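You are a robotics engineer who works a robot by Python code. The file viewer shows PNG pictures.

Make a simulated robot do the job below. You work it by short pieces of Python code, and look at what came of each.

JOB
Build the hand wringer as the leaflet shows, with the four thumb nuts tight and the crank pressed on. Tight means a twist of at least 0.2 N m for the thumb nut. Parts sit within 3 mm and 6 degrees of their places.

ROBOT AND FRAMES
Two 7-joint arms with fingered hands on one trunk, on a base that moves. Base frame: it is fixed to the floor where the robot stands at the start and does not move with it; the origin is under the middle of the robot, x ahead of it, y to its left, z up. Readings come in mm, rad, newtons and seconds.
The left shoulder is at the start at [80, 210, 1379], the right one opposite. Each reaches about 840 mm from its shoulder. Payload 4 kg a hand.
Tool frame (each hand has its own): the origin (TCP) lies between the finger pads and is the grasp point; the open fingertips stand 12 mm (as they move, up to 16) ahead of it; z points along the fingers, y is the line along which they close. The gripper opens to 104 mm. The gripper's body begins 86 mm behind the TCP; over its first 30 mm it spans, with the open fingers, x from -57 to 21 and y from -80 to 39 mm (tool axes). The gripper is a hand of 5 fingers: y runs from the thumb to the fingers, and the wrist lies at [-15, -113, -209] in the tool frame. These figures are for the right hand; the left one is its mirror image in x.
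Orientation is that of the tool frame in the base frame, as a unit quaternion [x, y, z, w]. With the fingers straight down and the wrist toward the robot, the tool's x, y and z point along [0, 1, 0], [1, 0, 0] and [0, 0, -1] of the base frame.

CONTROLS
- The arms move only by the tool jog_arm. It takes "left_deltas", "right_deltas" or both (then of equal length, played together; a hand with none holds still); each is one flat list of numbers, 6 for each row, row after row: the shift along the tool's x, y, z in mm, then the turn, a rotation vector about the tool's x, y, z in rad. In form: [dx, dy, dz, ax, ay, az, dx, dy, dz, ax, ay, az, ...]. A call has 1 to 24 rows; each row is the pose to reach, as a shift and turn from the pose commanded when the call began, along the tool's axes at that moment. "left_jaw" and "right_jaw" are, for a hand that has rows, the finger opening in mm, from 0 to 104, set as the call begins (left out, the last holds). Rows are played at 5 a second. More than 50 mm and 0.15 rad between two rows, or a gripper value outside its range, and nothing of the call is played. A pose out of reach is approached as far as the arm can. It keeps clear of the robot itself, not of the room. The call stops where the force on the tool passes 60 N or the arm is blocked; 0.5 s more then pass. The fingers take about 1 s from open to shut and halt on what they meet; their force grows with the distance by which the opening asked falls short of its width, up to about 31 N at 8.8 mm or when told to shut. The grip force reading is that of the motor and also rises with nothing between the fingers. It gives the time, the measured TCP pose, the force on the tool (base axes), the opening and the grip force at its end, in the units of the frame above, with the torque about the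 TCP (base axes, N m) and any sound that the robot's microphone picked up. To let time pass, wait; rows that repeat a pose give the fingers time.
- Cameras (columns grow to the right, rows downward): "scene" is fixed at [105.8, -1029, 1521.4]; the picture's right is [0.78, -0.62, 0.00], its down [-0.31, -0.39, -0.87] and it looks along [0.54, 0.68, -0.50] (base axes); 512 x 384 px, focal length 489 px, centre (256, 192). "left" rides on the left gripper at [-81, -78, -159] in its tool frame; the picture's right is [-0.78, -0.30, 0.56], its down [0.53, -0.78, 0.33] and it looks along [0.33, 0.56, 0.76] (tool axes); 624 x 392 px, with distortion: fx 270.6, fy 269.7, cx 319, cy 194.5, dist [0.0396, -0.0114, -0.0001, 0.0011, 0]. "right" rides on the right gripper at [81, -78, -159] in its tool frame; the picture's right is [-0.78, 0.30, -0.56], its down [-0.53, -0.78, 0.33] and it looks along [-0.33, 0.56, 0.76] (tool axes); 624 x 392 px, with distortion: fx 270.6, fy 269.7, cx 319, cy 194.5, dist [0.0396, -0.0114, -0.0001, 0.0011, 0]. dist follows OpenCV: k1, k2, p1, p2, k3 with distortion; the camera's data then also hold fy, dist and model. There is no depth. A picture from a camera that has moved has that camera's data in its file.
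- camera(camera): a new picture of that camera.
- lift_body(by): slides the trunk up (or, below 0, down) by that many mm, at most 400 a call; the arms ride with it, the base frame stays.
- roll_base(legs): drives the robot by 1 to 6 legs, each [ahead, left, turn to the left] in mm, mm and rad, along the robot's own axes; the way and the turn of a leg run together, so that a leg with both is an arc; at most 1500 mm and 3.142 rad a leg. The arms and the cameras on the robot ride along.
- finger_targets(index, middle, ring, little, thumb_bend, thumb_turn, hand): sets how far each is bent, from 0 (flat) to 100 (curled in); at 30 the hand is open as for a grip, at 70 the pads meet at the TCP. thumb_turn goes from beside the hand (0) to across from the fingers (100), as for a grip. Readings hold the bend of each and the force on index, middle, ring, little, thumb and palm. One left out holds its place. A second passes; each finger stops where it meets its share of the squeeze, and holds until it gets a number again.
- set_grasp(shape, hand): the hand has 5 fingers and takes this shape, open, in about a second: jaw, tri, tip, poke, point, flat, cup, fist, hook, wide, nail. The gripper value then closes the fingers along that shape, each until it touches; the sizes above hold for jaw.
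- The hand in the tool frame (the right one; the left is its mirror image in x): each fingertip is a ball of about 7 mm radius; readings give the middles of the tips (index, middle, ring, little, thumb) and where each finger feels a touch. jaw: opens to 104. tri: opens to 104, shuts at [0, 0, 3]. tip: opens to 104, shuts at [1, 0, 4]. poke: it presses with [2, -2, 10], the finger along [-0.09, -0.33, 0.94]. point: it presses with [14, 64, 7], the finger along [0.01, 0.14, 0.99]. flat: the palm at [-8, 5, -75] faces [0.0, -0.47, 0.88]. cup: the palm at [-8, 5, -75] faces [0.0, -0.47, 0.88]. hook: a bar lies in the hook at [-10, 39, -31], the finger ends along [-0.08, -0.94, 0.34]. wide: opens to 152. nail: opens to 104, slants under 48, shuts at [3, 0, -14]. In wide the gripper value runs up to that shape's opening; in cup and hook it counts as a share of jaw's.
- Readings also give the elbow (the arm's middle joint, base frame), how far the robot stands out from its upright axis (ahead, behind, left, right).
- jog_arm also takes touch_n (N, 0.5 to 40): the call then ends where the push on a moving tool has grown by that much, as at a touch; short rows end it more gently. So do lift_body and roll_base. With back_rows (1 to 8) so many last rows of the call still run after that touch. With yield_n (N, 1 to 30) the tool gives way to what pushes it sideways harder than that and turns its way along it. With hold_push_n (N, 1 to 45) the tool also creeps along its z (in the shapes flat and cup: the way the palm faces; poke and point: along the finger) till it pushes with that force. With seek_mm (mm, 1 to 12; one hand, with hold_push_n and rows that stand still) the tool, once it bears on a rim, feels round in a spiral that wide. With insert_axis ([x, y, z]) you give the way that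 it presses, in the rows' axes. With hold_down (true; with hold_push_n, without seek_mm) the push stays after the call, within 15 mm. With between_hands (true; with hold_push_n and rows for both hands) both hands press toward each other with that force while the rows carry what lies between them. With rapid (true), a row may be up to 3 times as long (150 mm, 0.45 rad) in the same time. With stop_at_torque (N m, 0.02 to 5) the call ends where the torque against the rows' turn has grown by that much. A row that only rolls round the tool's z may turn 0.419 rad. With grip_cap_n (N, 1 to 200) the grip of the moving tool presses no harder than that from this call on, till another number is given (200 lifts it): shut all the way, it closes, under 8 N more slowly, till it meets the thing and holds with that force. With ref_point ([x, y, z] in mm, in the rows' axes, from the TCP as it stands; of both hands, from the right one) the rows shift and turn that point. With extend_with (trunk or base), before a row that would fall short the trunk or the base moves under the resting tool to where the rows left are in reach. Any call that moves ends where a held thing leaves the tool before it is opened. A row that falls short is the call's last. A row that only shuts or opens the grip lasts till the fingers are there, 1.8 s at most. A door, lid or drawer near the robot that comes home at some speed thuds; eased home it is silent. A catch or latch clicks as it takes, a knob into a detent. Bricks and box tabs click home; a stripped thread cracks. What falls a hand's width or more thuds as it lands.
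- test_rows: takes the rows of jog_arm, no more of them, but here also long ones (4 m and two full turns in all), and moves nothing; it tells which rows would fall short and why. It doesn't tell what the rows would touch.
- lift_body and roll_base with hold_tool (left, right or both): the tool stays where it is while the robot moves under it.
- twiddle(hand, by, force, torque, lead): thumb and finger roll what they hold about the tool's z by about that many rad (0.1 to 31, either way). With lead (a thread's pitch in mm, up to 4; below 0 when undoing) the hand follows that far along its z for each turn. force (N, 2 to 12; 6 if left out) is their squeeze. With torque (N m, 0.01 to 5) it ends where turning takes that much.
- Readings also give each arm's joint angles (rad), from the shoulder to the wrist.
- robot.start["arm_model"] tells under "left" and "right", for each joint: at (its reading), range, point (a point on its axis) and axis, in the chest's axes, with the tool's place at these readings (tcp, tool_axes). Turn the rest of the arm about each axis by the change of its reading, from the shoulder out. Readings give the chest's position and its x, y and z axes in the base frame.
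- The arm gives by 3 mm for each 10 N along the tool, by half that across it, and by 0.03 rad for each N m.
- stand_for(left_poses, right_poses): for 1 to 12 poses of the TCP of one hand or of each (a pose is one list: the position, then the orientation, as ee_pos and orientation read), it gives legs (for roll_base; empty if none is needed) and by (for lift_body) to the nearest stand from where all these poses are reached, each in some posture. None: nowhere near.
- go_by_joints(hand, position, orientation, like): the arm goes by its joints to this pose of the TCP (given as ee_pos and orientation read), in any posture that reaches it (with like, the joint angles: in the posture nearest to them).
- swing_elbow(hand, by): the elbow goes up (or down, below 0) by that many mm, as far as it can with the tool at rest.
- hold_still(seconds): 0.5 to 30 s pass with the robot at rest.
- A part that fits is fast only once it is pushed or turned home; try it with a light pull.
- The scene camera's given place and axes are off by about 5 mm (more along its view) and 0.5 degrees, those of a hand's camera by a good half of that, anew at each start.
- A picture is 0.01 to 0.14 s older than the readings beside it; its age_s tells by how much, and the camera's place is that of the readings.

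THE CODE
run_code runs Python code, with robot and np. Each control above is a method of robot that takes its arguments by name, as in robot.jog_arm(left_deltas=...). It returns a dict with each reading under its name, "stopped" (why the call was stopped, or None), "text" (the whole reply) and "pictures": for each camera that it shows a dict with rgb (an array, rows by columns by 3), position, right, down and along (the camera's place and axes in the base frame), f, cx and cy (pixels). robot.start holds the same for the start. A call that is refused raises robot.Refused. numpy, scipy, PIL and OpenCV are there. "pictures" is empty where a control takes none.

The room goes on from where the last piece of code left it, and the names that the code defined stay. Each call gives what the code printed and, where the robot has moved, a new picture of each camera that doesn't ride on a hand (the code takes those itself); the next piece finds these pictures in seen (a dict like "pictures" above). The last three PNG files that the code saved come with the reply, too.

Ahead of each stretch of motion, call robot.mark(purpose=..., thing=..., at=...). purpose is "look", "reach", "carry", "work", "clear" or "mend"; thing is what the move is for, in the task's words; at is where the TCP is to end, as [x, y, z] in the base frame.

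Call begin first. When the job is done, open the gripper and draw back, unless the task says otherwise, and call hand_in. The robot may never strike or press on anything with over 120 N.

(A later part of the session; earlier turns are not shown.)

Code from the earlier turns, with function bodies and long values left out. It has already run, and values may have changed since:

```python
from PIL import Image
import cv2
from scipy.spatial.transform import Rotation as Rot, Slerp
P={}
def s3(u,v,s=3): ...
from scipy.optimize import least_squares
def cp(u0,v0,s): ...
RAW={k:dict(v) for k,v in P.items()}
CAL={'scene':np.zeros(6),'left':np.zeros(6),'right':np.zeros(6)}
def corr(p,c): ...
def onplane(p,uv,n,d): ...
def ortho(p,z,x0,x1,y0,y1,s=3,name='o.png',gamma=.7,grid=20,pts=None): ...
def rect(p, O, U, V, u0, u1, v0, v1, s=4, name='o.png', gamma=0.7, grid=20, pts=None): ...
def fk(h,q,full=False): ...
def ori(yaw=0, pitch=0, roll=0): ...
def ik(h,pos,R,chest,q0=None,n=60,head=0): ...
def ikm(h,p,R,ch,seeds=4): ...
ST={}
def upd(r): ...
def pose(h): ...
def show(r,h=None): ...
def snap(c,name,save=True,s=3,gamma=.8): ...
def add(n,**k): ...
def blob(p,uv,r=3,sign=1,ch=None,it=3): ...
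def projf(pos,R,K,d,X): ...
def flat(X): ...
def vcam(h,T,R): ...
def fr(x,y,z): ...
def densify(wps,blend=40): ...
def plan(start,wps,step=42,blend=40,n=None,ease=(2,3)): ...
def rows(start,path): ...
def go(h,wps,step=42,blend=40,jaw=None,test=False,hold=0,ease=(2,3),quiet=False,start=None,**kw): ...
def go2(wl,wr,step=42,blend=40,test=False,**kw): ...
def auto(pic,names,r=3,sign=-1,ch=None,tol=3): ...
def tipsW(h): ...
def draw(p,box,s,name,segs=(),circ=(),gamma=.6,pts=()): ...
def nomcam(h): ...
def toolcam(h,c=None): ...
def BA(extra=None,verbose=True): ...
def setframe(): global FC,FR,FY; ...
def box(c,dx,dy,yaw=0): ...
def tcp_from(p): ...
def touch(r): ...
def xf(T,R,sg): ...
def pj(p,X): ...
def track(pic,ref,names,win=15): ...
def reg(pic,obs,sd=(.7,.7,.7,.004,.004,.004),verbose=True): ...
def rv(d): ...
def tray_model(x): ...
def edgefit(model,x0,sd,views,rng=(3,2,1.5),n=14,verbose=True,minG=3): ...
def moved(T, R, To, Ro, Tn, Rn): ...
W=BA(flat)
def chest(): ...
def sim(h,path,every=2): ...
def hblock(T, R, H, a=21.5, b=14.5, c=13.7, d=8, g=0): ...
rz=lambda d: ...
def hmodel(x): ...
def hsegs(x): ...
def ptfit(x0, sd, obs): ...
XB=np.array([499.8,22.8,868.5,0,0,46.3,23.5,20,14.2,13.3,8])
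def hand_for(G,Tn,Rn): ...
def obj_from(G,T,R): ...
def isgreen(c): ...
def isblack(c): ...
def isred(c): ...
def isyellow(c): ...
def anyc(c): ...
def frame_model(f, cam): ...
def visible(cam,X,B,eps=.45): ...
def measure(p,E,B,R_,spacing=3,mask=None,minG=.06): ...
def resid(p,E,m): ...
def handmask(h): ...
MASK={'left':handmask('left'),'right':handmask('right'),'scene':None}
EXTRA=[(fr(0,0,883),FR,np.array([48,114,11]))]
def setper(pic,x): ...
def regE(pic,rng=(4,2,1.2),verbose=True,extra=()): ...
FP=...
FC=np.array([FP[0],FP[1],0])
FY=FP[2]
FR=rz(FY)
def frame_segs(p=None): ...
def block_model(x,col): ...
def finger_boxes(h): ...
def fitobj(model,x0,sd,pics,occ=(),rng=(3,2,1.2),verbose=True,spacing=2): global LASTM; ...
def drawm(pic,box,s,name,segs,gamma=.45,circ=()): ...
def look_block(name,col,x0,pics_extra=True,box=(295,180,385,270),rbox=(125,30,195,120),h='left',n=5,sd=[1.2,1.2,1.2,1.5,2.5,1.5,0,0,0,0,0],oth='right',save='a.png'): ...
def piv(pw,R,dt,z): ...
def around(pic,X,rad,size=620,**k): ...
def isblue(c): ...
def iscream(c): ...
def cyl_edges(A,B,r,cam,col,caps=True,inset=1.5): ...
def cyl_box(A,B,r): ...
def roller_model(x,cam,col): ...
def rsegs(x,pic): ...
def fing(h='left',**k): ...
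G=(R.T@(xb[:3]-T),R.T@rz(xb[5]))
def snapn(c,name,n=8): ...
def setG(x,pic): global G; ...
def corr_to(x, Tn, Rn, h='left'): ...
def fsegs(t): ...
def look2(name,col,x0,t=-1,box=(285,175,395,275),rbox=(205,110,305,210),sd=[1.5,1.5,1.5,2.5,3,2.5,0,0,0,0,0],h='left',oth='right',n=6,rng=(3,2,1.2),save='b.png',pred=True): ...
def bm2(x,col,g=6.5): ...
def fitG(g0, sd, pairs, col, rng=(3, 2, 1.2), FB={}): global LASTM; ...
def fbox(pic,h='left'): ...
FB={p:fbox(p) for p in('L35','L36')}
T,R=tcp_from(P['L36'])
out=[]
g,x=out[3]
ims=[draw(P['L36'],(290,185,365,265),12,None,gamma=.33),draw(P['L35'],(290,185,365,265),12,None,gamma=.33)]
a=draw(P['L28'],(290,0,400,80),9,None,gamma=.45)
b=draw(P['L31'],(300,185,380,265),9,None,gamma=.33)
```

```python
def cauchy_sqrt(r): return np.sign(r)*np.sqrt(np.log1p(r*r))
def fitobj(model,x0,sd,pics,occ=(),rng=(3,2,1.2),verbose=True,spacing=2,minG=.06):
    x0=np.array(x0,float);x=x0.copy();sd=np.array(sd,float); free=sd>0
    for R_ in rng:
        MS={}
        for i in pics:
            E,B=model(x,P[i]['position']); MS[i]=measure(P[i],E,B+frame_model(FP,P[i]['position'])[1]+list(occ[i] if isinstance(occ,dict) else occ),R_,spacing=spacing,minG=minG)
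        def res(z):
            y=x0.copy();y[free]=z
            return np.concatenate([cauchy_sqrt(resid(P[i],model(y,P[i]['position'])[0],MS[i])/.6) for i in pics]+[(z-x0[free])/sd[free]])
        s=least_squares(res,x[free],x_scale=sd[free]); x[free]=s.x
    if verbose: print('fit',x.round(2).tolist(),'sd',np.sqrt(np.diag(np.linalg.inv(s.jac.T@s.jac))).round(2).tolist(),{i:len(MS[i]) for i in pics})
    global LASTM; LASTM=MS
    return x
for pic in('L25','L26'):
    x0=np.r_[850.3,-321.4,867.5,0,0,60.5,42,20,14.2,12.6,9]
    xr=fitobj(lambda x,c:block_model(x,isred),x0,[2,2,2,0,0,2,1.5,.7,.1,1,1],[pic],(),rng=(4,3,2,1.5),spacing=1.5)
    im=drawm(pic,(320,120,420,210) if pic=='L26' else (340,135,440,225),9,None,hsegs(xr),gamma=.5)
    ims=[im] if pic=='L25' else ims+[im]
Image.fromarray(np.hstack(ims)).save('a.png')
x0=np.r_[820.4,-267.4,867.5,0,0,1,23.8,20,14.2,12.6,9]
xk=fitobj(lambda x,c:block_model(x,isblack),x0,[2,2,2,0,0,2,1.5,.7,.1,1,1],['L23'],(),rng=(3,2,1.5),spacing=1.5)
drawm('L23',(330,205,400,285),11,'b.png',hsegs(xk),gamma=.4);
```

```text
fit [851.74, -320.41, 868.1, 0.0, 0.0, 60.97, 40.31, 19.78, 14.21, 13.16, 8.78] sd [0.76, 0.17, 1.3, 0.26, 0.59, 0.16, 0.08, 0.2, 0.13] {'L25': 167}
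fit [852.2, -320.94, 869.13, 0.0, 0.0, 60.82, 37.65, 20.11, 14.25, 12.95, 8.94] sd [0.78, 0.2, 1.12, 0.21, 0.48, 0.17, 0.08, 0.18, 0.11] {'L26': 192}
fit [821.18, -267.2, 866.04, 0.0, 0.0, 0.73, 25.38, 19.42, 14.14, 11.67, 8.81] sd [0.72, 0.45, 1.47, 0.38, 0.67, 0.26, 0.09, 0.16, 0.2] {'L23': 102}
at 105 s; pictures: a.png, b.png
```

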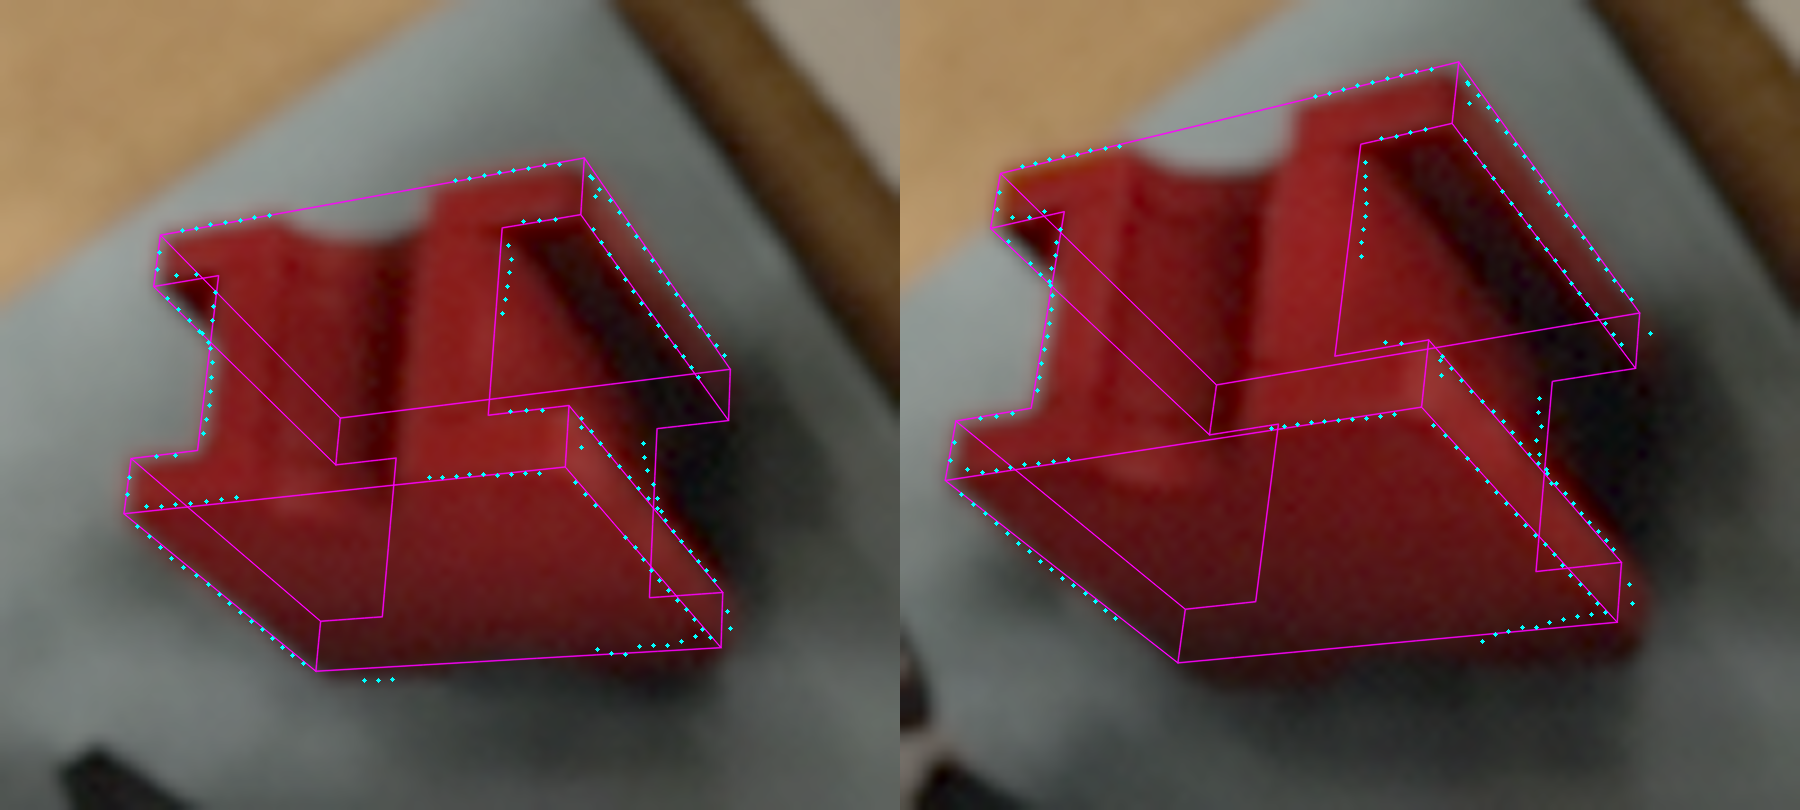

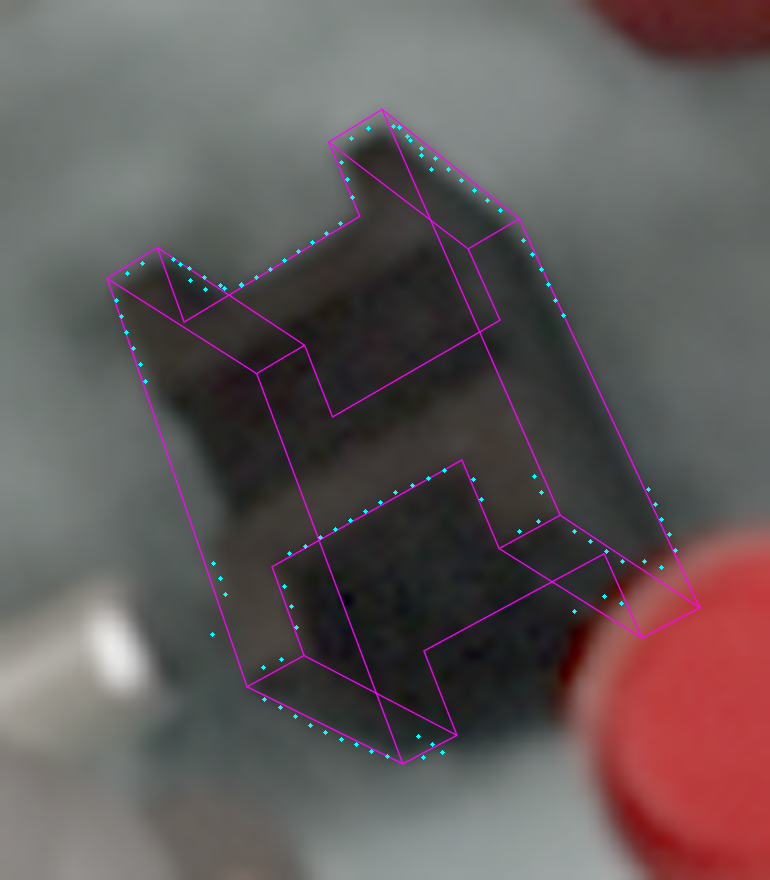

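```python
def fitG(g0,sd,pairs,col,rng=(3,2,1.2),FB={},mod=block_model):
    g0=np.array(g0,float); g=g0.copy(); sd=np.array(sd,float); free=sd>0; TR={hp:tcp_from(P[hp]) for hp,_ in pairs}
    def X(g,hp):
        T,R=TR[hp]; return np.r_[T+R@g[:3],np.degrees(Rot.from_matrix(R@rv(g[3:6])).as_rotvec()),g[6:]]
    for R_ in rng:
        MS={}
        for hp,ps in pairs:
            for i in ps:
                E,B=mod(X(g,hp),col); MS[i]=measure(P[i],E,B+frame_model(FP,P[i]['position'])[1]+FB[hp],R_,spacing=1.5,minG=.15)
        def res(z):
            y=g0.copy();y[free]=z
            return np.concatenate([cauchy_sqrt(resid(P[i],mod(X(y,hp),col)[0],MS[i])/.5) for hp,ps in pairs for i in ps]+[(z-g0[free])/sd[free]])
        s=least_squares(res,g[free],x_scale=sd[free]); g[free]=s.x
    global LASTM; LASTM=MS
    x=X(g,pairs[-1][0]); print('cost',round(s.cost,1),sum(len(m) for m in MS.values()),'in frame',(FR.T@(x[:3]-FC)).round(1),(x[3:6]-[0,0,FY]).round(1),x[6:].round(2)); return g,x
XB[6:11]=[23.6,19.6,14.0,12.3,9.0]
T,R=tcp_from(P['L36']); out=[]
for dy in(-3,0,3):
    for dr in(-2,2):
        Ro=rz(FY+2+dy)@rv([dr,1.5,0]); g0=np.r_[R.T@(fr(.3,-125.3,1031.5)-T),np.degrees(Rot.from_matrix(R.T@Ro).as_rotvec()),XB[6:11]]
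        out.append(fitG(g0,[2,2,2,4,4,4,.15,.1,.05,.1,.05],[('L35',['L35','L35r']),('L36',['L36','L36r'])],isblack,FB=FB))
g,x=out[3]
ims=[drawm('L36',(290,185,365,265),12,None,hblock(x[:3],rv(x[3:6]),*x[6:11],g=6.5),gamma=.38),drawm('L36r',(222,120,292,200),12,None,hsegs(x))]
Image.fromarray(np.hstack(ims)).save('b.png')
T,R=tcp_from(P['L36']); ft=np.array(ST['left_fingertips']); print('tips in frame',((T+ft[[0,4]]@R.T-FC)@FR).round(1))
```

```text
cost 81.5 187 in frame [  -0.  -126.4 1032.3] [-5.  -0.3 -1.1] [23.58 19.58 14.   12.22  8.99]
cost 89.3 199 in frame [   0.2 -126.  1032.3] [-2.9 -1.   0.2] [23.69 19.57 14.01 12.18  8.99]
cost 87.6 193 in frame [   0.  -126.3 1032.3] [-4.8 -0.4 -0.8] [23.6  19.59 14.01 12.21  8.99]
cost 89.0 200 in frame [   0.3 -125.9 1032.3] [-2.3 -1.2  0.5] [23.72 19.57 14.01 12.18  8.99]
cost 79.5 187 in frame [   1.2 -125.2 1031.3] [-1.5 -0.5  4.9] [23.83 19.53 13.99 12.29  8.99]
cost 77.4 186 in frame [   1.1 -125.4 1031.6] [-1.4 -1.   3.7] [23.84 19.51 14.   12.24  8.99]
tips in frame [[ -12.2 -141.8 1045.8]
 [  -8.5 -103.9 1047.1]]
at 105 s; pictures: b.png
```

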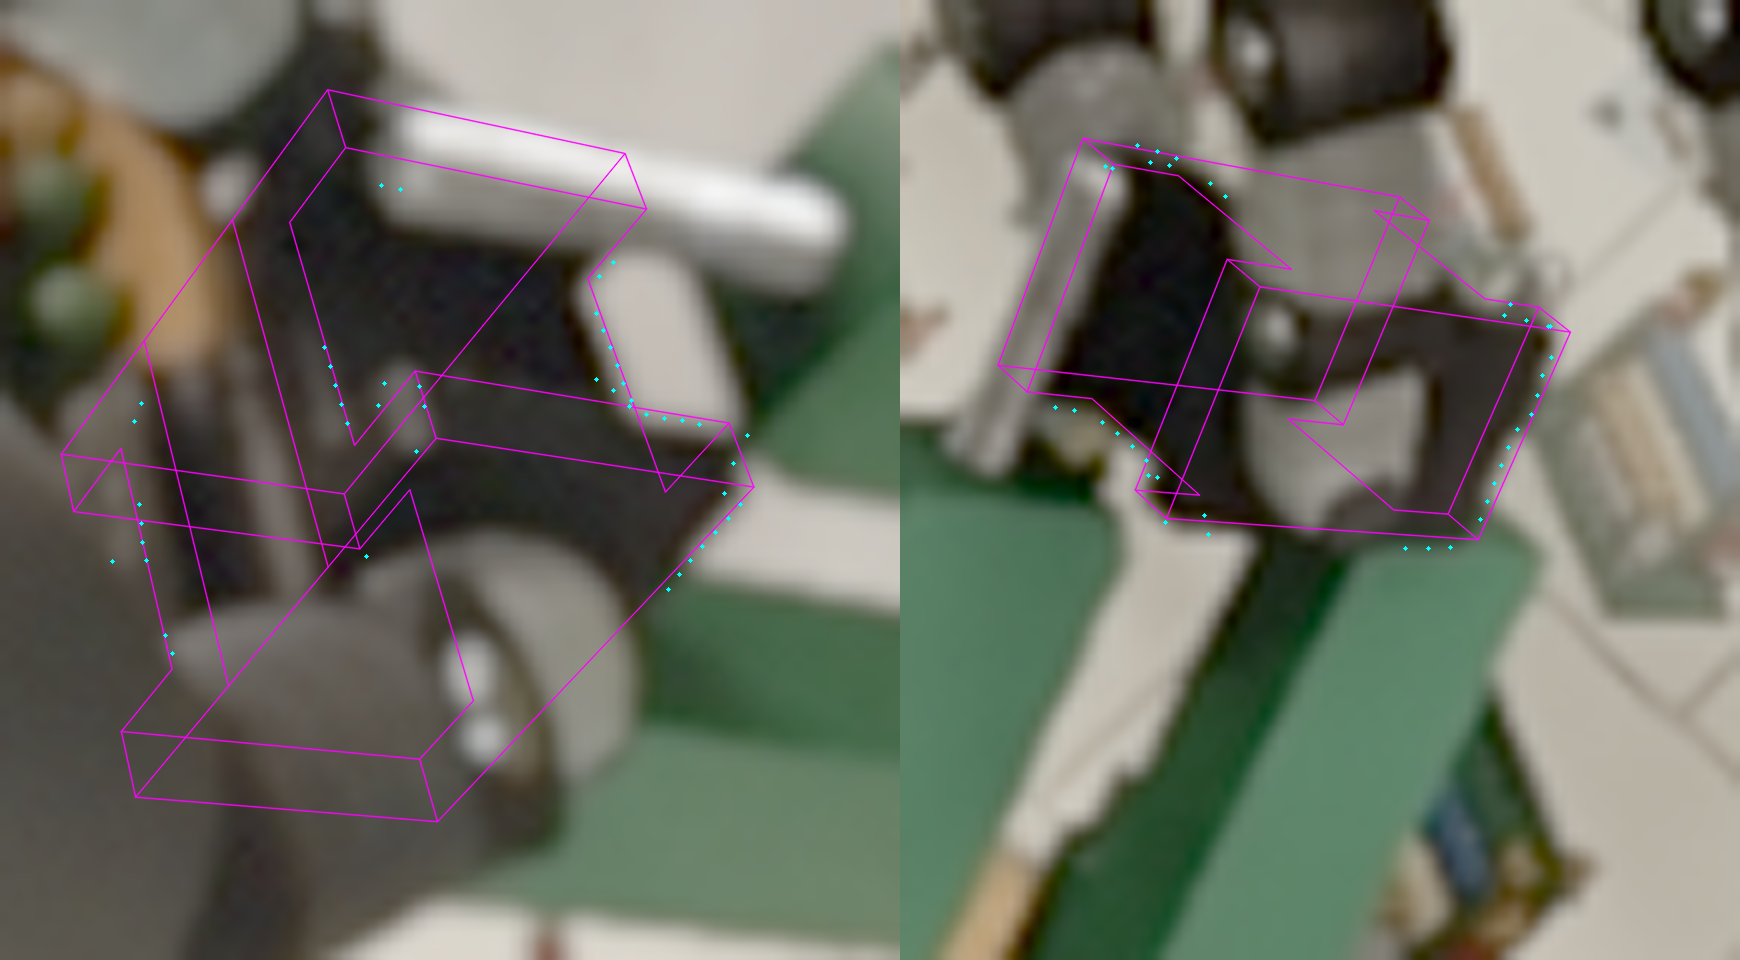

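```python
print({k:np.round(W[k],1).tolist() for k in ('pstNR','pstFR','sRNt','sRNb','baseNR','baseFR','lf1','lf2','lf3','lf4')})
T,R=tcp_from(P['L36']); T0,R0=pose('left'); print('true-read',(T-T0).round(1),np.degrees(Rot.from_matrix(R@R0.T).as_rotvec()).round(2))
E,B=frame_model(FP,P['L36']['position']); m=regE('L36',rng=(1.5,),extra=finger_boxes('left')); LASTM={'L36':m}
a=drawm('L36',(290,170,624,392),5,None,[[e[0],e[1]] for e in E if e[0][1]<-600],gamma=.5)
for k in W:
    if (W[k]-P['L36']['position'])@P['L36']['along']>50:
        u=(pj(P['L36'],W[k])-[290,170]+.5)*5-.5
        if 0<u[0]<a.shape[1] and 0<u[1]<a.shape[0]: cv2.drawMarker(a,tuple(u.round().astype(int).tolist()),(255,255,0),cv2.MARKER_CROSS,15,1)
Image.fromarray(a).save('a.png')
tp=T+ft@R.T; tp0=T0+ft@R0.T
draw(P['L36r'],(215,90,345,200),10,'b.png',gamma=.5,circ=[(q,7) for q in tp[:4]],pts=list(tp0[:4]));
```

```text
{'pstNR': [561.5, -647.9, 957.7], 'pstFR': [677.2, -649.1, 957.5], 'sRNt': [591.6, -698.5, 1057.2], 'sRNb': [591.5, -698.5, 1027.6], 'baseNR': [546.2, -721.1, 870.7], 'baseFR': [693.4, -721.2, 871.0], 'lf1': [795.1, -670.4, 911.8], 'lf2': [786.1, -670.2, 898.0], 'lf3': [796.4, -743.9, 911.2], 'lf4': [788.0, -743.8, 896.9]}
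true-read [-2.6  2.1  2.8] [-0.24 -0.48 -1.25]
L36 n 156 mad 0.22 [1.8719, 0.6085, -3.0077, -0.0179, 0.0028, -0.0127]
at 105 s; pictures: a.png, b.png
```

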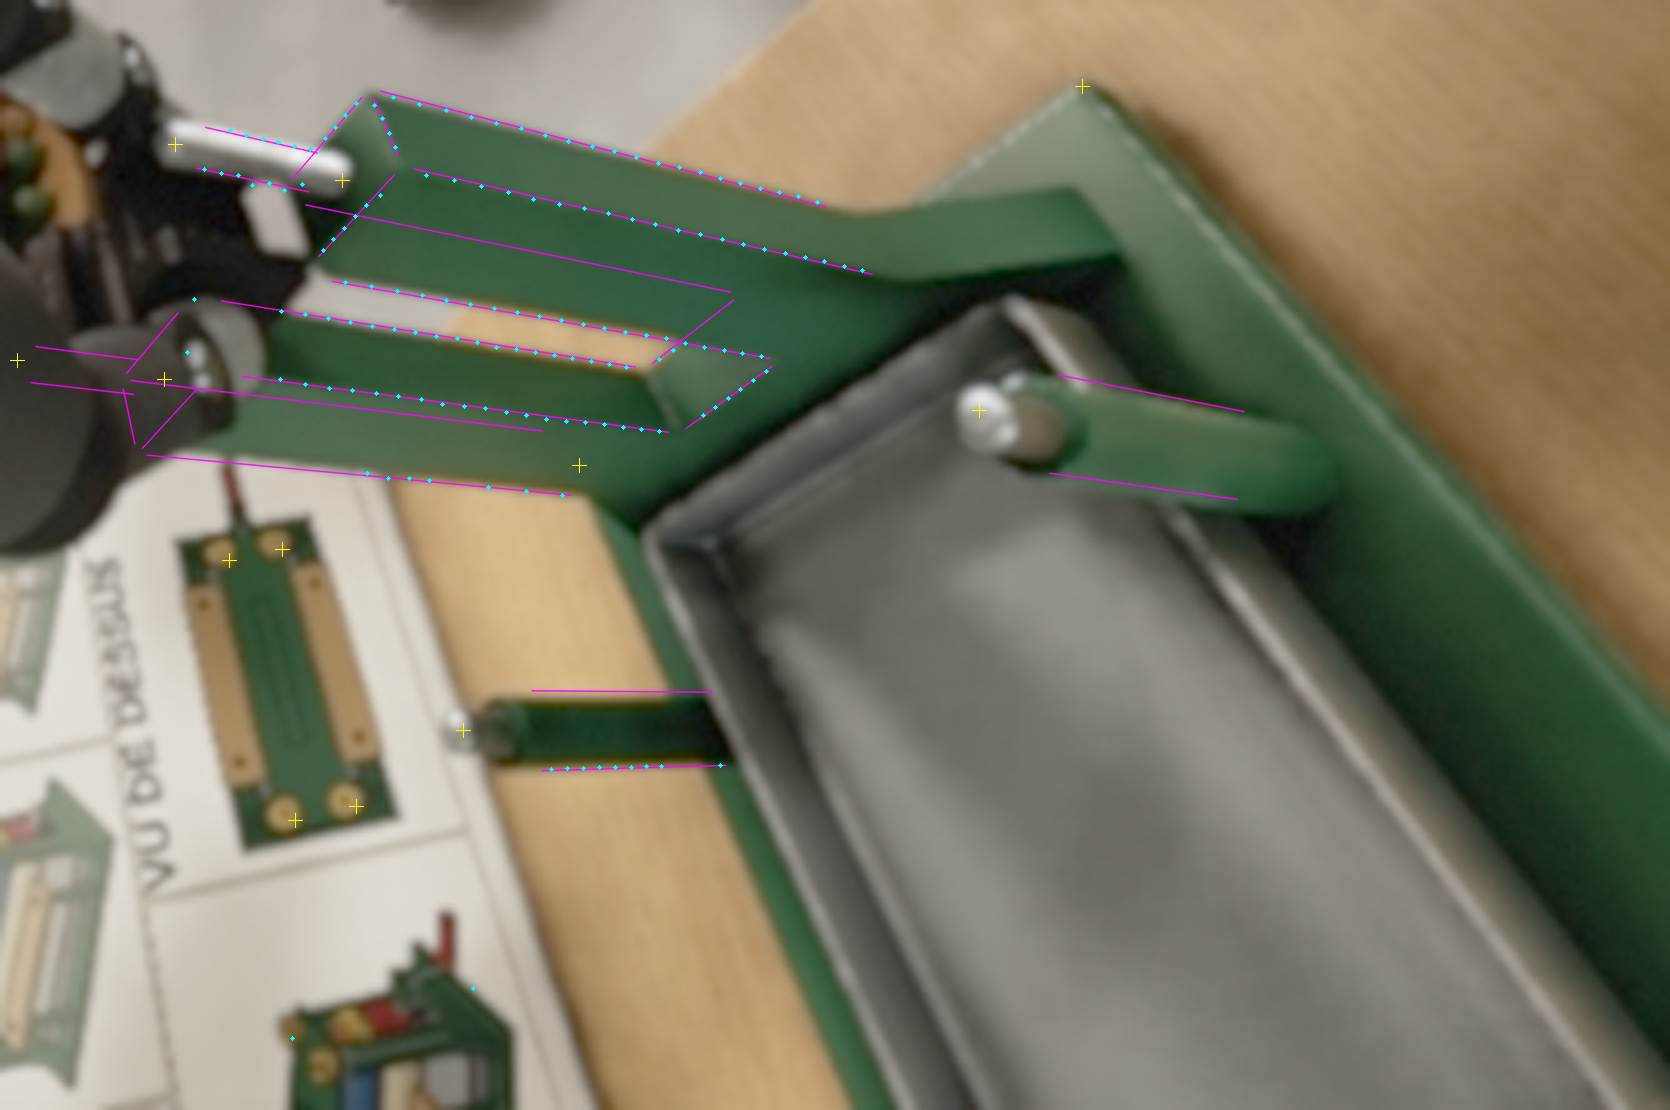

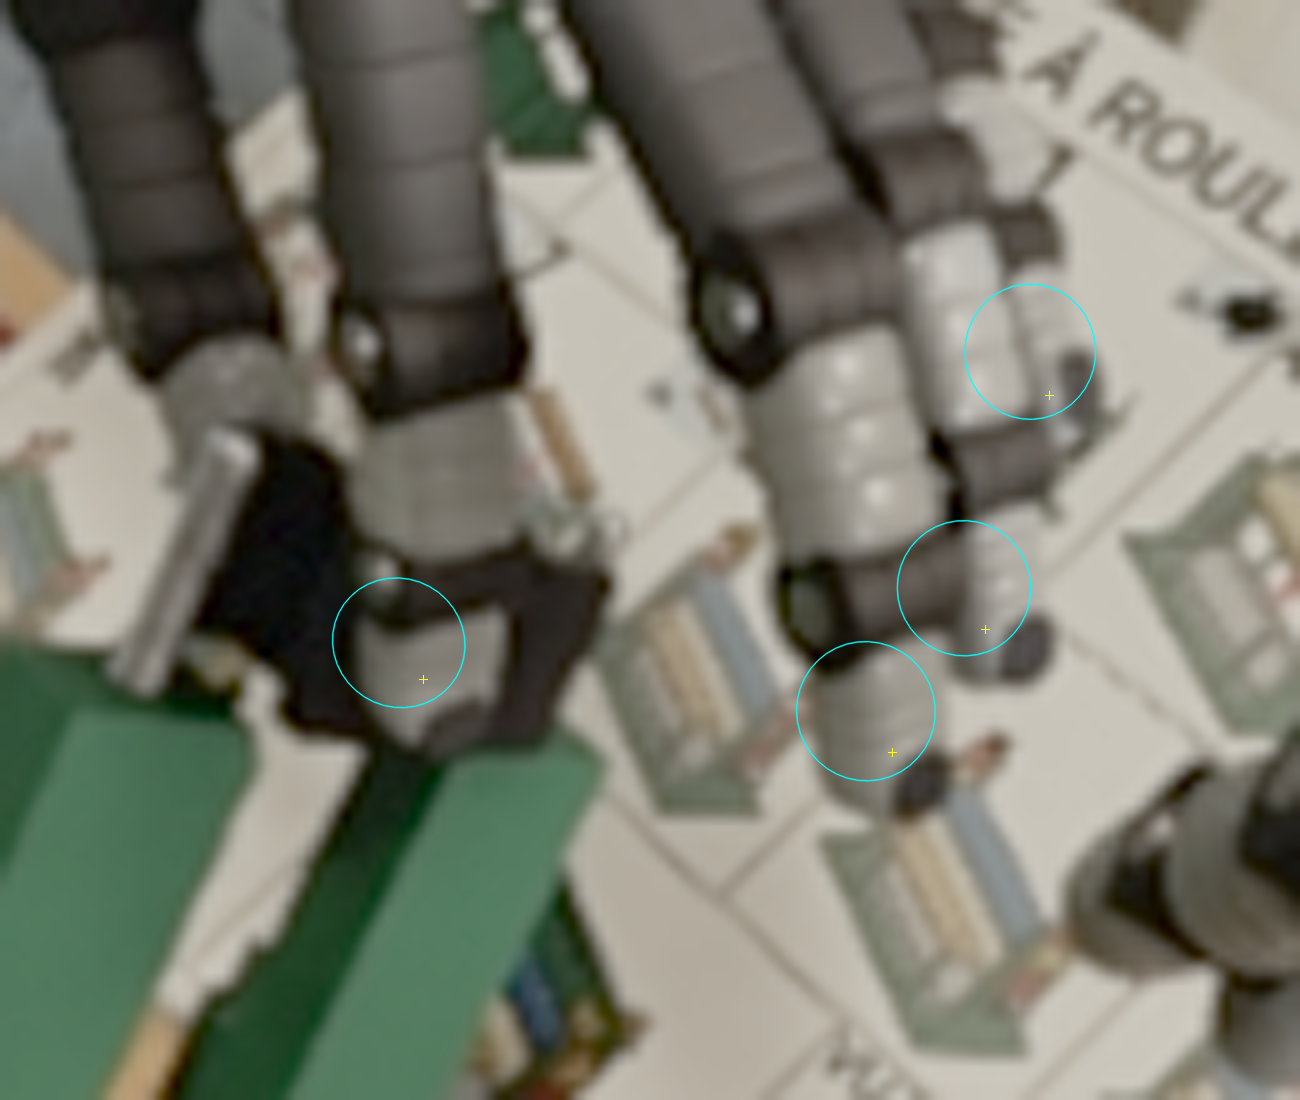

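```python
def regE(pic,rng=(4,2,1.2),verbose=True,extra=(),sdp=(1.2,1.2,.35,.006,.006,.006)):
    c=P[pic]['cam']; x=np.zeros(6); sdp=np.array(sdp)
    for R_ in rng:
        p=corr(RAW[pic],CAL[c]+x); E,B=frame_model(FP,p['position']); m=measure(p,E,B+EXTRA+list(extra),R_,mask=MASK[c])
        k=max(1,np.sqrt(len(m)/25))
        s=least_squares(lambda y:np.r_[cauchy_sqrt(resid(corr(RAW[pic],CAL[c]+y),E,m)/.9)/k,y/sdp],x,x_scale=sdp); x=s.x
    setper(pic,x)
    if verbose:
        T,R=tcp_from(P[pic]); T0,R0=tcp_from(corr(RAW[pic],CAL[c])|{'cam':c})
        print(pic,'n',len(m),'mad',np.median(np.abs(resid(P[pic],E,m))).round(2),x.round(4).tolist(),'tcp shift',(T-T0).round(1))
    return m
for p in('L31','L32','L35','L36'): regE(p,rng=(7,4,2.5,1.5)); regE(p+'r',rng=(4,2.5,1.5))
FB={p:fbox(p) for p in('L35','L36')}
T,R=tcp_from(P['L36']); out=[]
for dy in(-3,0,3):
    for dr in(-2,2):
        Ro=rz(FY+2+dy)@rv([dr,1.5,0]); g0=np.r_[R.T@(fr(.3,-125.8,1031.5)-T),np.degrees(Rot.from_matrix(R.T@Ro).as_rotvec()),XB[6:11]]
        out.append(fitG(g0,[2,2,2,4,4,4,.15,.1,.05,.1,.05],[('L35',['L35','L35r']),('L36',['L36','L36r'])],isblack,FB=FB))
g,x=out[3]
ims=[drawm('L36',(290,185,365,265),12,None,hblock(x[:3],rv(x[3:6]),*x[6:11],g=6.5),gamma=.38),drawm('L36r',(222,120,292,200),12,None,hsegs(x))]
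Image.fromarray(np.hstack(ims)).save('b.png')
print('tips in frame',((T+ft[[0,4]]@R.T-FC)@FR).round(1))
```

```text
L31 n 174 mad 0.33 [0.5406, -0.3291, 0.039, -0.0037, -0.0026, -0.0014] tcp shift [-0.7 -0.6 -1.1]
L31r n 314 mad 0.33 [-0.6851, -0.6125, 0.015, -0.0027, 0.0001, -0.001] tcp shift [-0.3  1.2  0.5]
L32 n 188 mad 0.37 [0.6199, -0.4261, -0.0457, -0.001, -0.0039, -0.0017] tcp shift [-0.5 -0.1 -1.4]
L32r n 303 mad 0.34 [-0.7315, -0.6398, 0.0161, -0.0029, 0.0002, -0.001] tcp shift [-0.3  1.3  0.5]
L35 n 147 mad 0.33 [0.6213, -1.5703, -0.0653, -0.0037, -0.0038, -0.0028] tcp shift [-2.2 -1.3 -0.5]
L35r n 299 mad 0.33 [-0.6624, -0.6199, 0.0091, -0.0025, 0.0006, -0.0013] tcp shift [-0.4  1.3  0.5]
L36 n 158 mad 0.31 [0.7764, -1.1014, 0.0075, -0.0067, -0.0031, -0.0023] tcp shift [-2.1 -1.7 -0.7]
L36r n 309 mad 0.33 [-0.7468, -0.6415, 0.0097, -0.0028, 0.0005, -0.0011] tcp shift [-0.4  1.3  0.5]
cost 94.5 204 in frame [   0.3 -125.5 1031.8] [-2.3 -0.4  1.7] [23.61 19.49 14.01 12.15  9.  ]
cost 119.8 223 in frame [  -1.  -125.3 1032.1] [ 1.9 -0.4 -2.4] [23.54 19.67 13.99 12.17  8.99]
cost 91.9 200 in frame [   0.2 -125.2 1032. ] [-0.7 -0.8  1.5] [23.57 19.57 14.   12.12  9.  ]
cost 113.6 218 in frame [  -1.  -125.4 1032.4] [ 2.4 -1.7 -2.5] [23.58 19.69 14.   12.15  9.  ]
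cost 101.4 207 in frame [   0.2 -125.2 1032. ] [-0.5 -0.9  1.8] [23.59 19.58 14.   12.12  9.  ]
cost 97.3 205 in frame [   0.2 -125.2 1032. ] [-0.2 -1.   2. ] [23.57 19.57 14.01 12.12  9.01]
tips in frame [[  -9.9 -143.3 1043.9]
 [  -6.7 -105.4 1045.3]]
at 105 s; pictures: b.png
```

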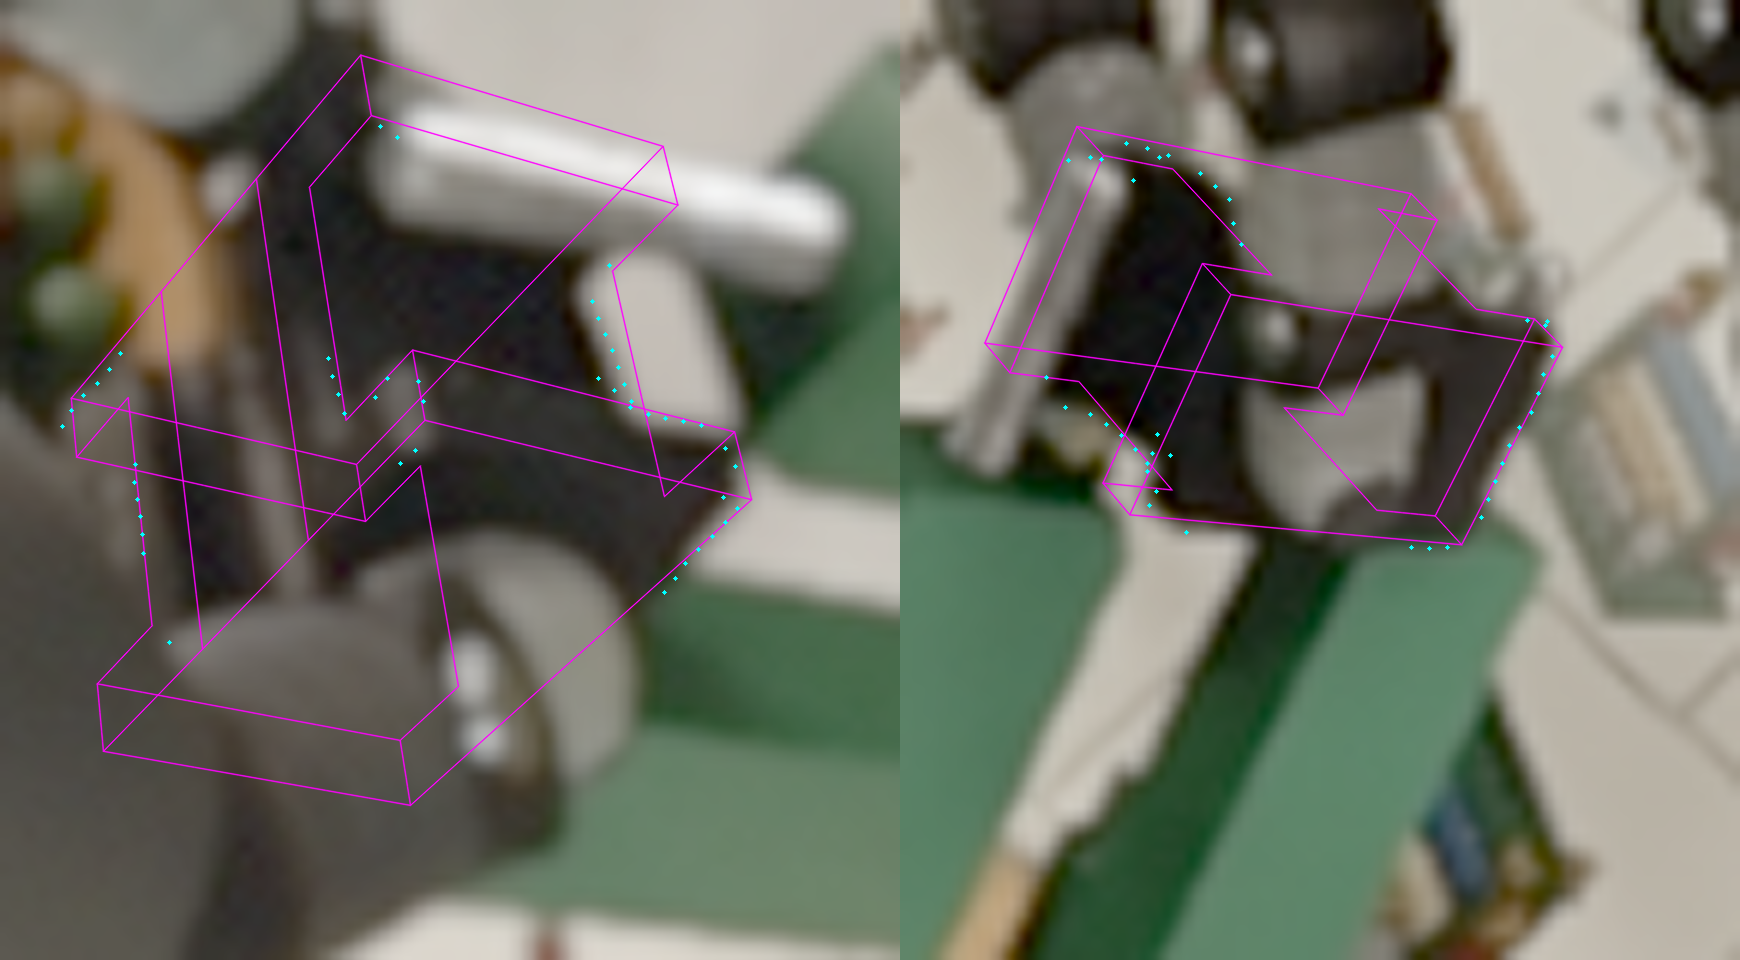

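```python
g,x=out[2]; setG(x,'L36')
Tn,Rn=corr_to(x,fr(0,-124.9,1021),rz(FY+.5)@rv([-.7,.3,0]))
robot.mark(purpose='carry',thing='black bearing block',at=(Tn+[0,0,-80]).round().tolist())
r=go('left',[(Tn+[0,0,9],Rn,1),(Tn,Rn)],step=3,touch_n=2,ease=(0,0)); touch(r)
snapn('left','L37',5); regE('L37',extra=finger_boxes('left')); To,Ro=obj_from(G,*tcp_from(P['L37'])); print((FR.T@(To-FC)).round(1))
ims=[draw(P[p],(290,185,365,265),12,None,gamma=.33,segs=hblock(*obj_from(G,*tcp_from(P[p])),*XB[6:11])) for p in('L36','L37')]
Image.fromarray(np.hstack(ims)).save('a.png')
```

```text
t 106.9 stopped: stopped in row 4 (left hand): the force on the tool changed by as much as was asked; the commanded pose now lies on the row's line, as far along as the tool got
  left pos [617.1, -684.8, 1039.6] F [-1.6, 0.6, 0.7] T [0.03, -0.02, -0.02] w 23.4 gf 8.0 ff [8.1, 0.0, 0.1, 0.0, 7.9, 0.1] elbow [369.0, -364.1, 1057.6]
  err [ 0.6 -0.3  2.3] [-0.01 -0.49  0.15]
   ['left_touch: [[-7.7, 28.1, 5.8], -, -, -, [-4.2, -0.4, 2.6]]'] 
noise 6.85
L37 n 137 mad 0.34 [0.743, -0.707, -0.0734, 0.0008, -0.0032, -0.0001] tcp shift [-1.1 -0.1 -1. ]
[   0.9 -125.7 1021.4]
at 107 s; pictures: scene, a.png
```

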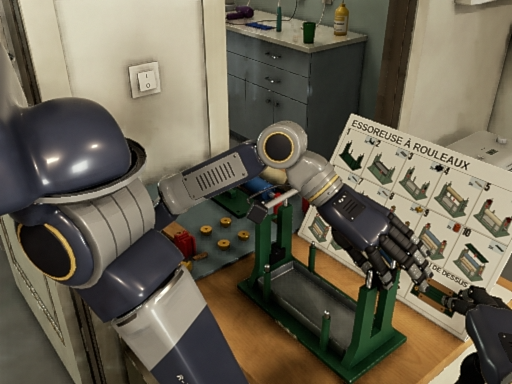

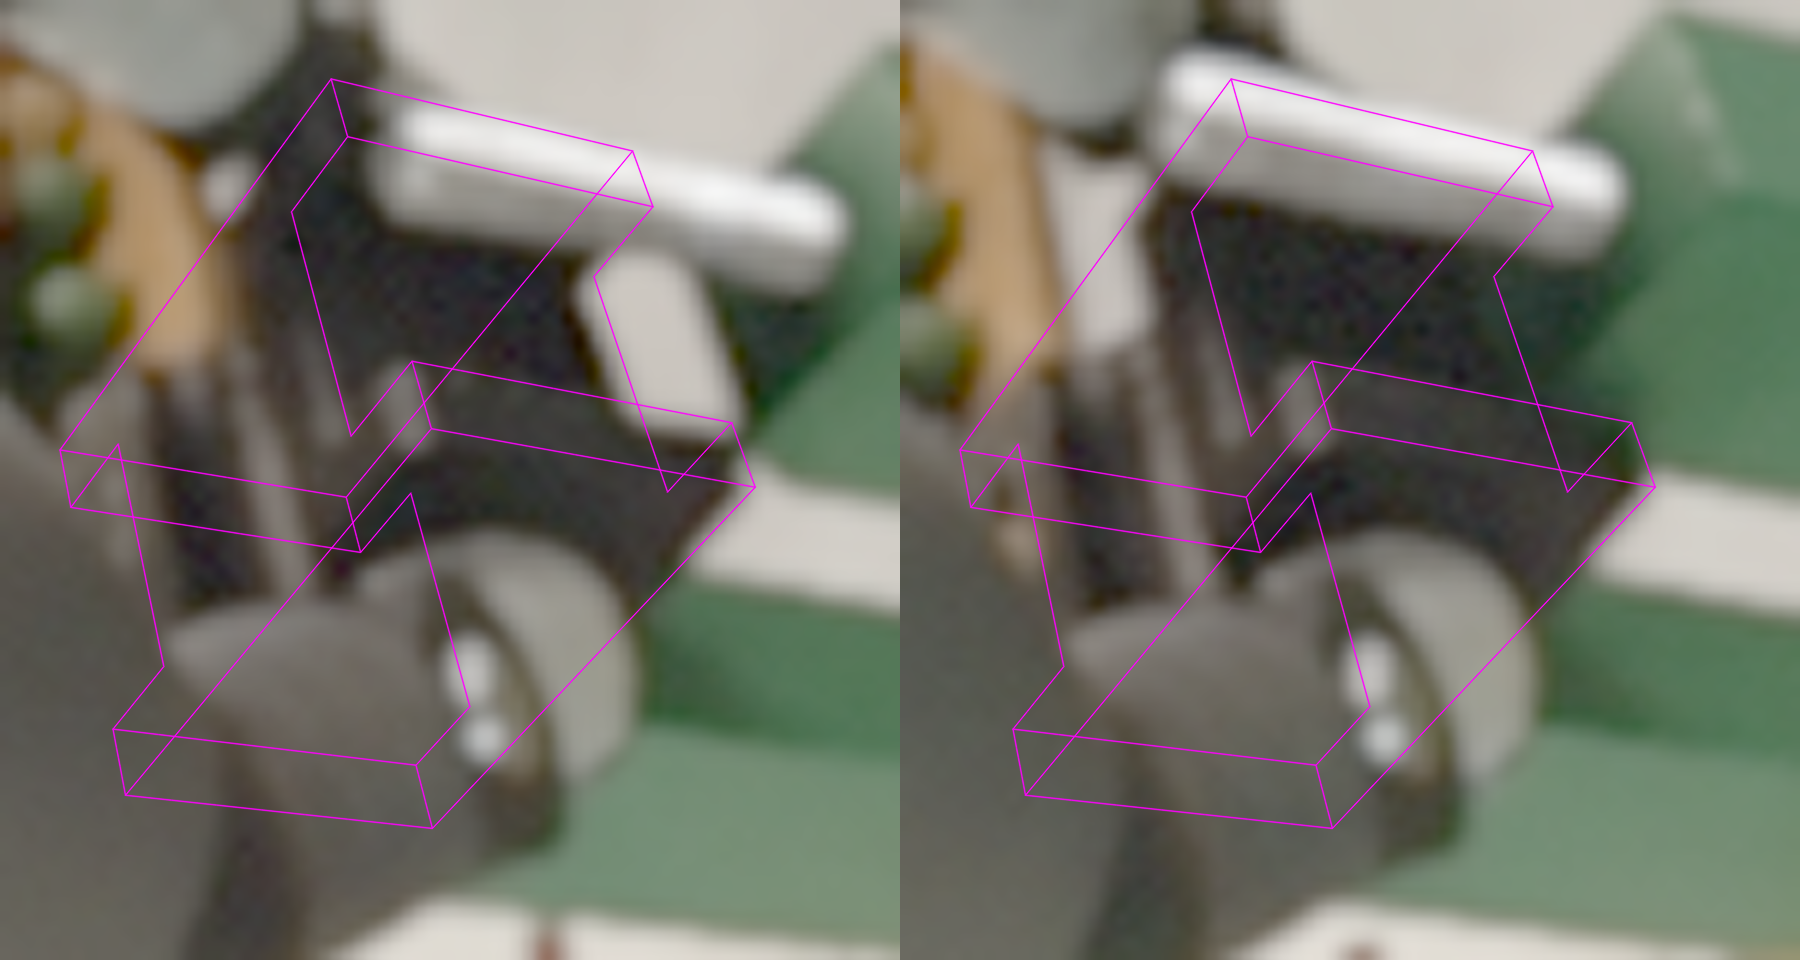

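```python
T,R=pose('left')
r=go('left',[(T+[-1.2,0.3,-2],R,1),(T+[-1.2,0.3,-19],R)],step=4,touch_n=3,ease=(0,0)); touch(r); print(r.get('left_mean force'))
snapn('left','L38',5); regE('L38',extra=finger_boxes('left')); To,Ro=obj_from(G,*tcp_from(P['L38'])); print((FR.T@(To-FC)).round(1),ST['left_mean force'])
snapn('right','L38r',5); regE('L38r',extra=finger_boxes('left'))
ims=[draw(P['L38'],(290,185,365,265),12,None,gamma=.33,segs=hblock(To,Ro,*XB[6:11])),draw(P['L38r'],(205,135,285,215),12,None,gamma=.45,segs=hblock(To,Ro,*XB[6:11]))]
Image.fromarray(np.hstack(ims)).save('a.png')
```

```text
t 108.2 stopped: None
  left pos [616.2, -685.7, 1020.9] F [0.2, -0.7, -0.7] T [0.02, -0.01, 0.01] w 23.4 gf 7.4 ff [8.1, 0.0, 0.0, 0.0, 8.0, 0.0] elbow [365.8, -356.7, 1047.2]
  err [ 0.3 -1.2  0.3] [-0.11  0.   -0.02]
   ['left_touch: [[-8.4, 27.7, 6.2], -, -, -, [-4.1, -0.3, 3.3]]'] 
None
L38 n 103 mad 0.32 [0.4984, -0.543, -0.0211, -0.0011, -0.0016, -0.0038] tcp shift [-0.8 -0.4 -0.4]
[  -0.5 -125.4 1004. ] [-0.31, 0.26, -0.23]
L38r n 306 mad 0.32 [-0.6272, -0.5042, 0.0163, -0.0026, 0.0004, -0.0011] tcp shift [-0.3  1.2  0.4]
at 108 s; pictures: scene, a.png
```

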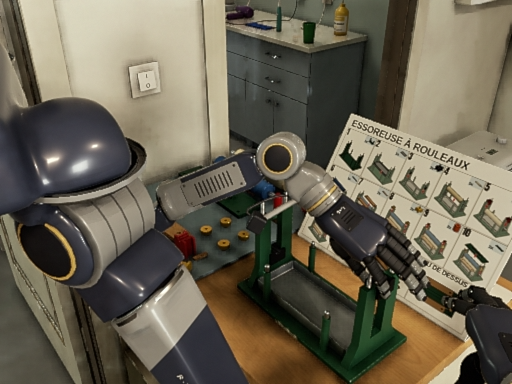

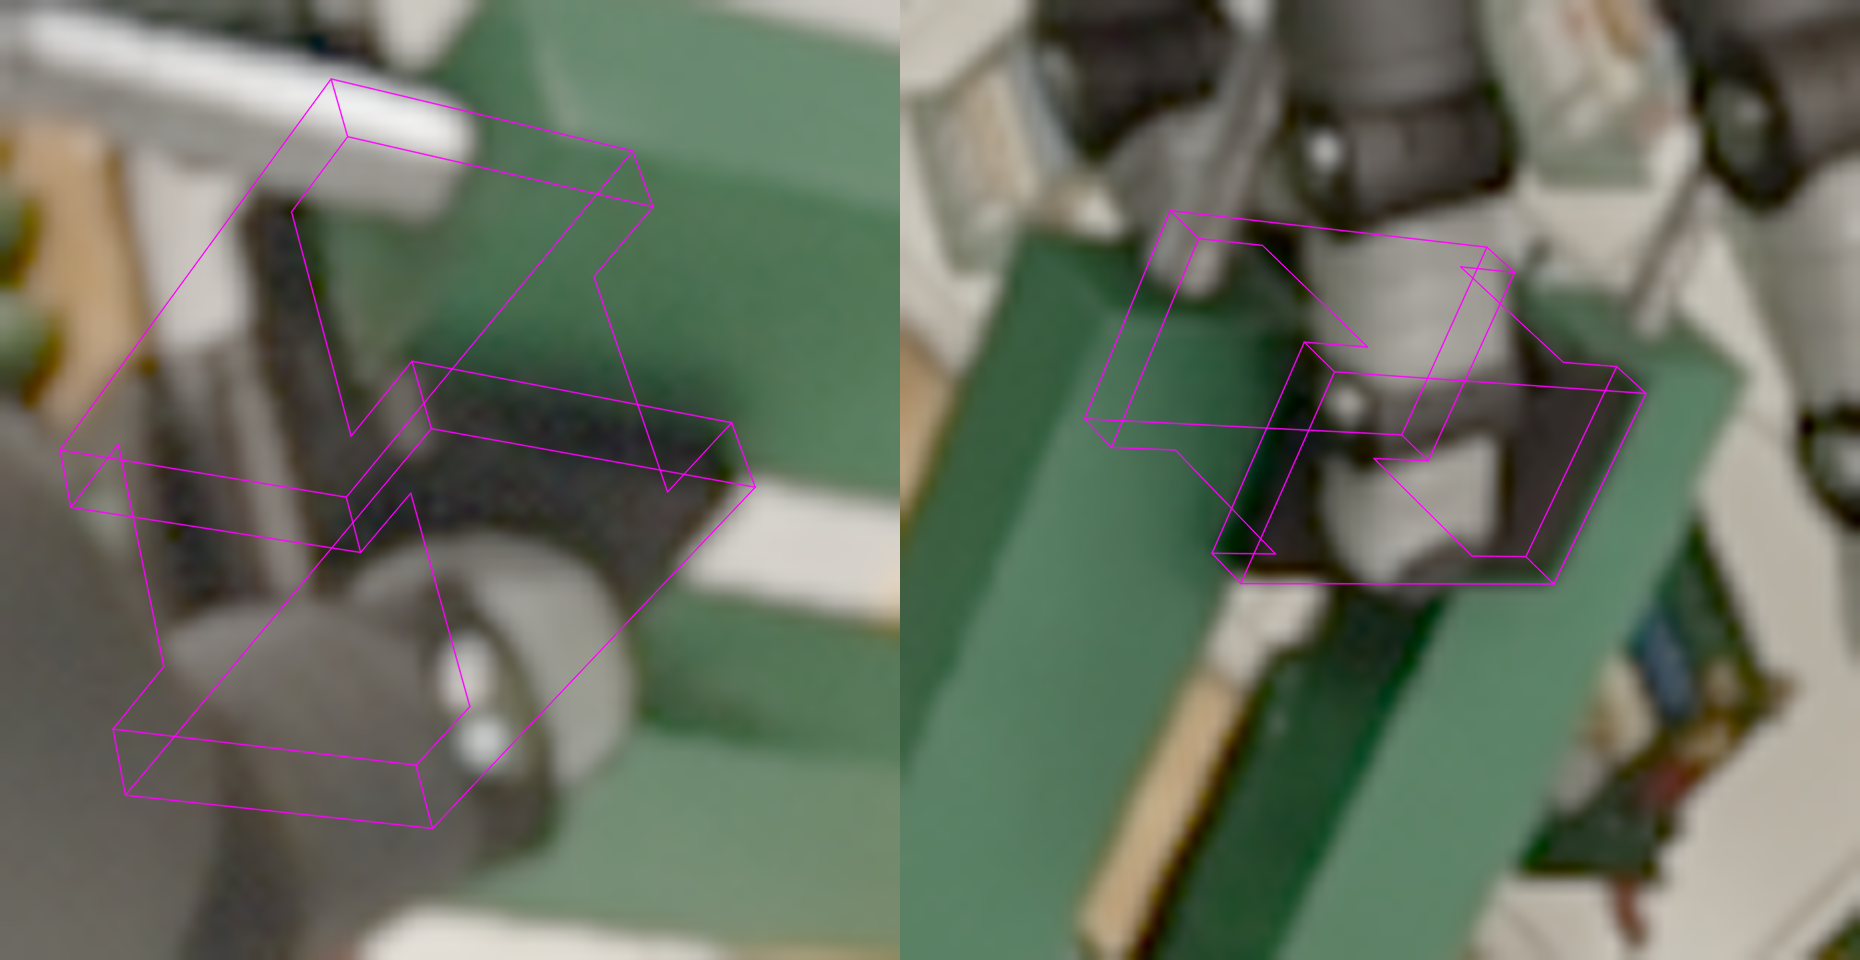

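```python
T,R=pose('left'); ft=np.array(ST['left_fingertips']); pcT=(ft[0]+ft[4])/2; pw=T+R@pcT
zf=FR.T@-R[:,2]; th0=np.degrees(np.arctan2(-zf[0],zf[2])); print('lean',th0.round(1),'pinch',(FR.T@(pw-FC)).round(1),'tool axes in frame',(FR.T@R).round(2))
for q in([0,-24,-45],[5,-22,-90],[-6,43,-4],[-6,46,-29]): print((FR.T@(T+R@np.array(q)-FC)).round(1))
pw=pw+[0,0.4,0]
w=[piv(pw,R,25-th0,1010)+(3,),piv(pw,R,50-th0,1002)+(3,),piv(pw,R,69-th0,988)+(4,),piv(pw,R,69-th0,972)]
go('left',w,step=12,test=True)
r=go('left',w,step=12,touch_n=4,grip_cap_n=12); touch(r); print(r['left_fingertips'])
snapn('left','L39',4); regE('L39',extra=finger_boxes('left')); snap('left','L39s'); snap('right','R14');
```

```text
lean 23.4 pinch [  -7.8 -125.9 1016.5] tool axes in frame [[ 0.92 -0.03  0.39]
 [ 0.03 -0.99 -0.15]
 [ 0.39  0.15 -0.91]]
[ -20.6  -81.4 1058.2]
[ -33.7  -76.6 1101.3]
[ -12.1 -153.9 1028.5]
[ -22.  -153.2 1051.6]
21 rows; every row is in reach
left fingertips at the last pose, as now bent (base frame): [[610.0, -717.0, 970.0], [600.0, -767.0, 996.0], [603.0, -761.0, 1015.0], [594.0, -746.0, 1037.0], [612.0, -680.0, 973.0]]
t 112.9 stopped: None
  left pos [610.7, -683.4, 976.5] F [2.2, -1.4, 0.8] T [-0.05, 0.02, 0.04] w 22.8 gf 7.8 ff [8.1, 0.0, 0.0, 0.1, 7.7, 0.0] elbow [290.1, -284.8, 980.3]
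  err [-1.1  1.9 -1.6] [-0.03  0.35 -0.36]
   ['left_touch: [[-6.9, 28.0, 4.3], -, -, -, [-4.5, 0.2, 2.2]]'] 
[[-7.6, 31.8, 6.2], [11.3, 85.1, -2.9], [29.5, 79.7, -9.2], [47.8, 68.6, -27.3], [-3.7, -5.2, 1.6]]
noise 4.03
L39 n 88 mad 0.56 [0.0309, -0.3165, 0.0959, -0.0013, 0.001, -0.0007] tcp shift [-0.3 -0.5  0. ]
at 113 s; pictures: scene, left.png, right.png
```

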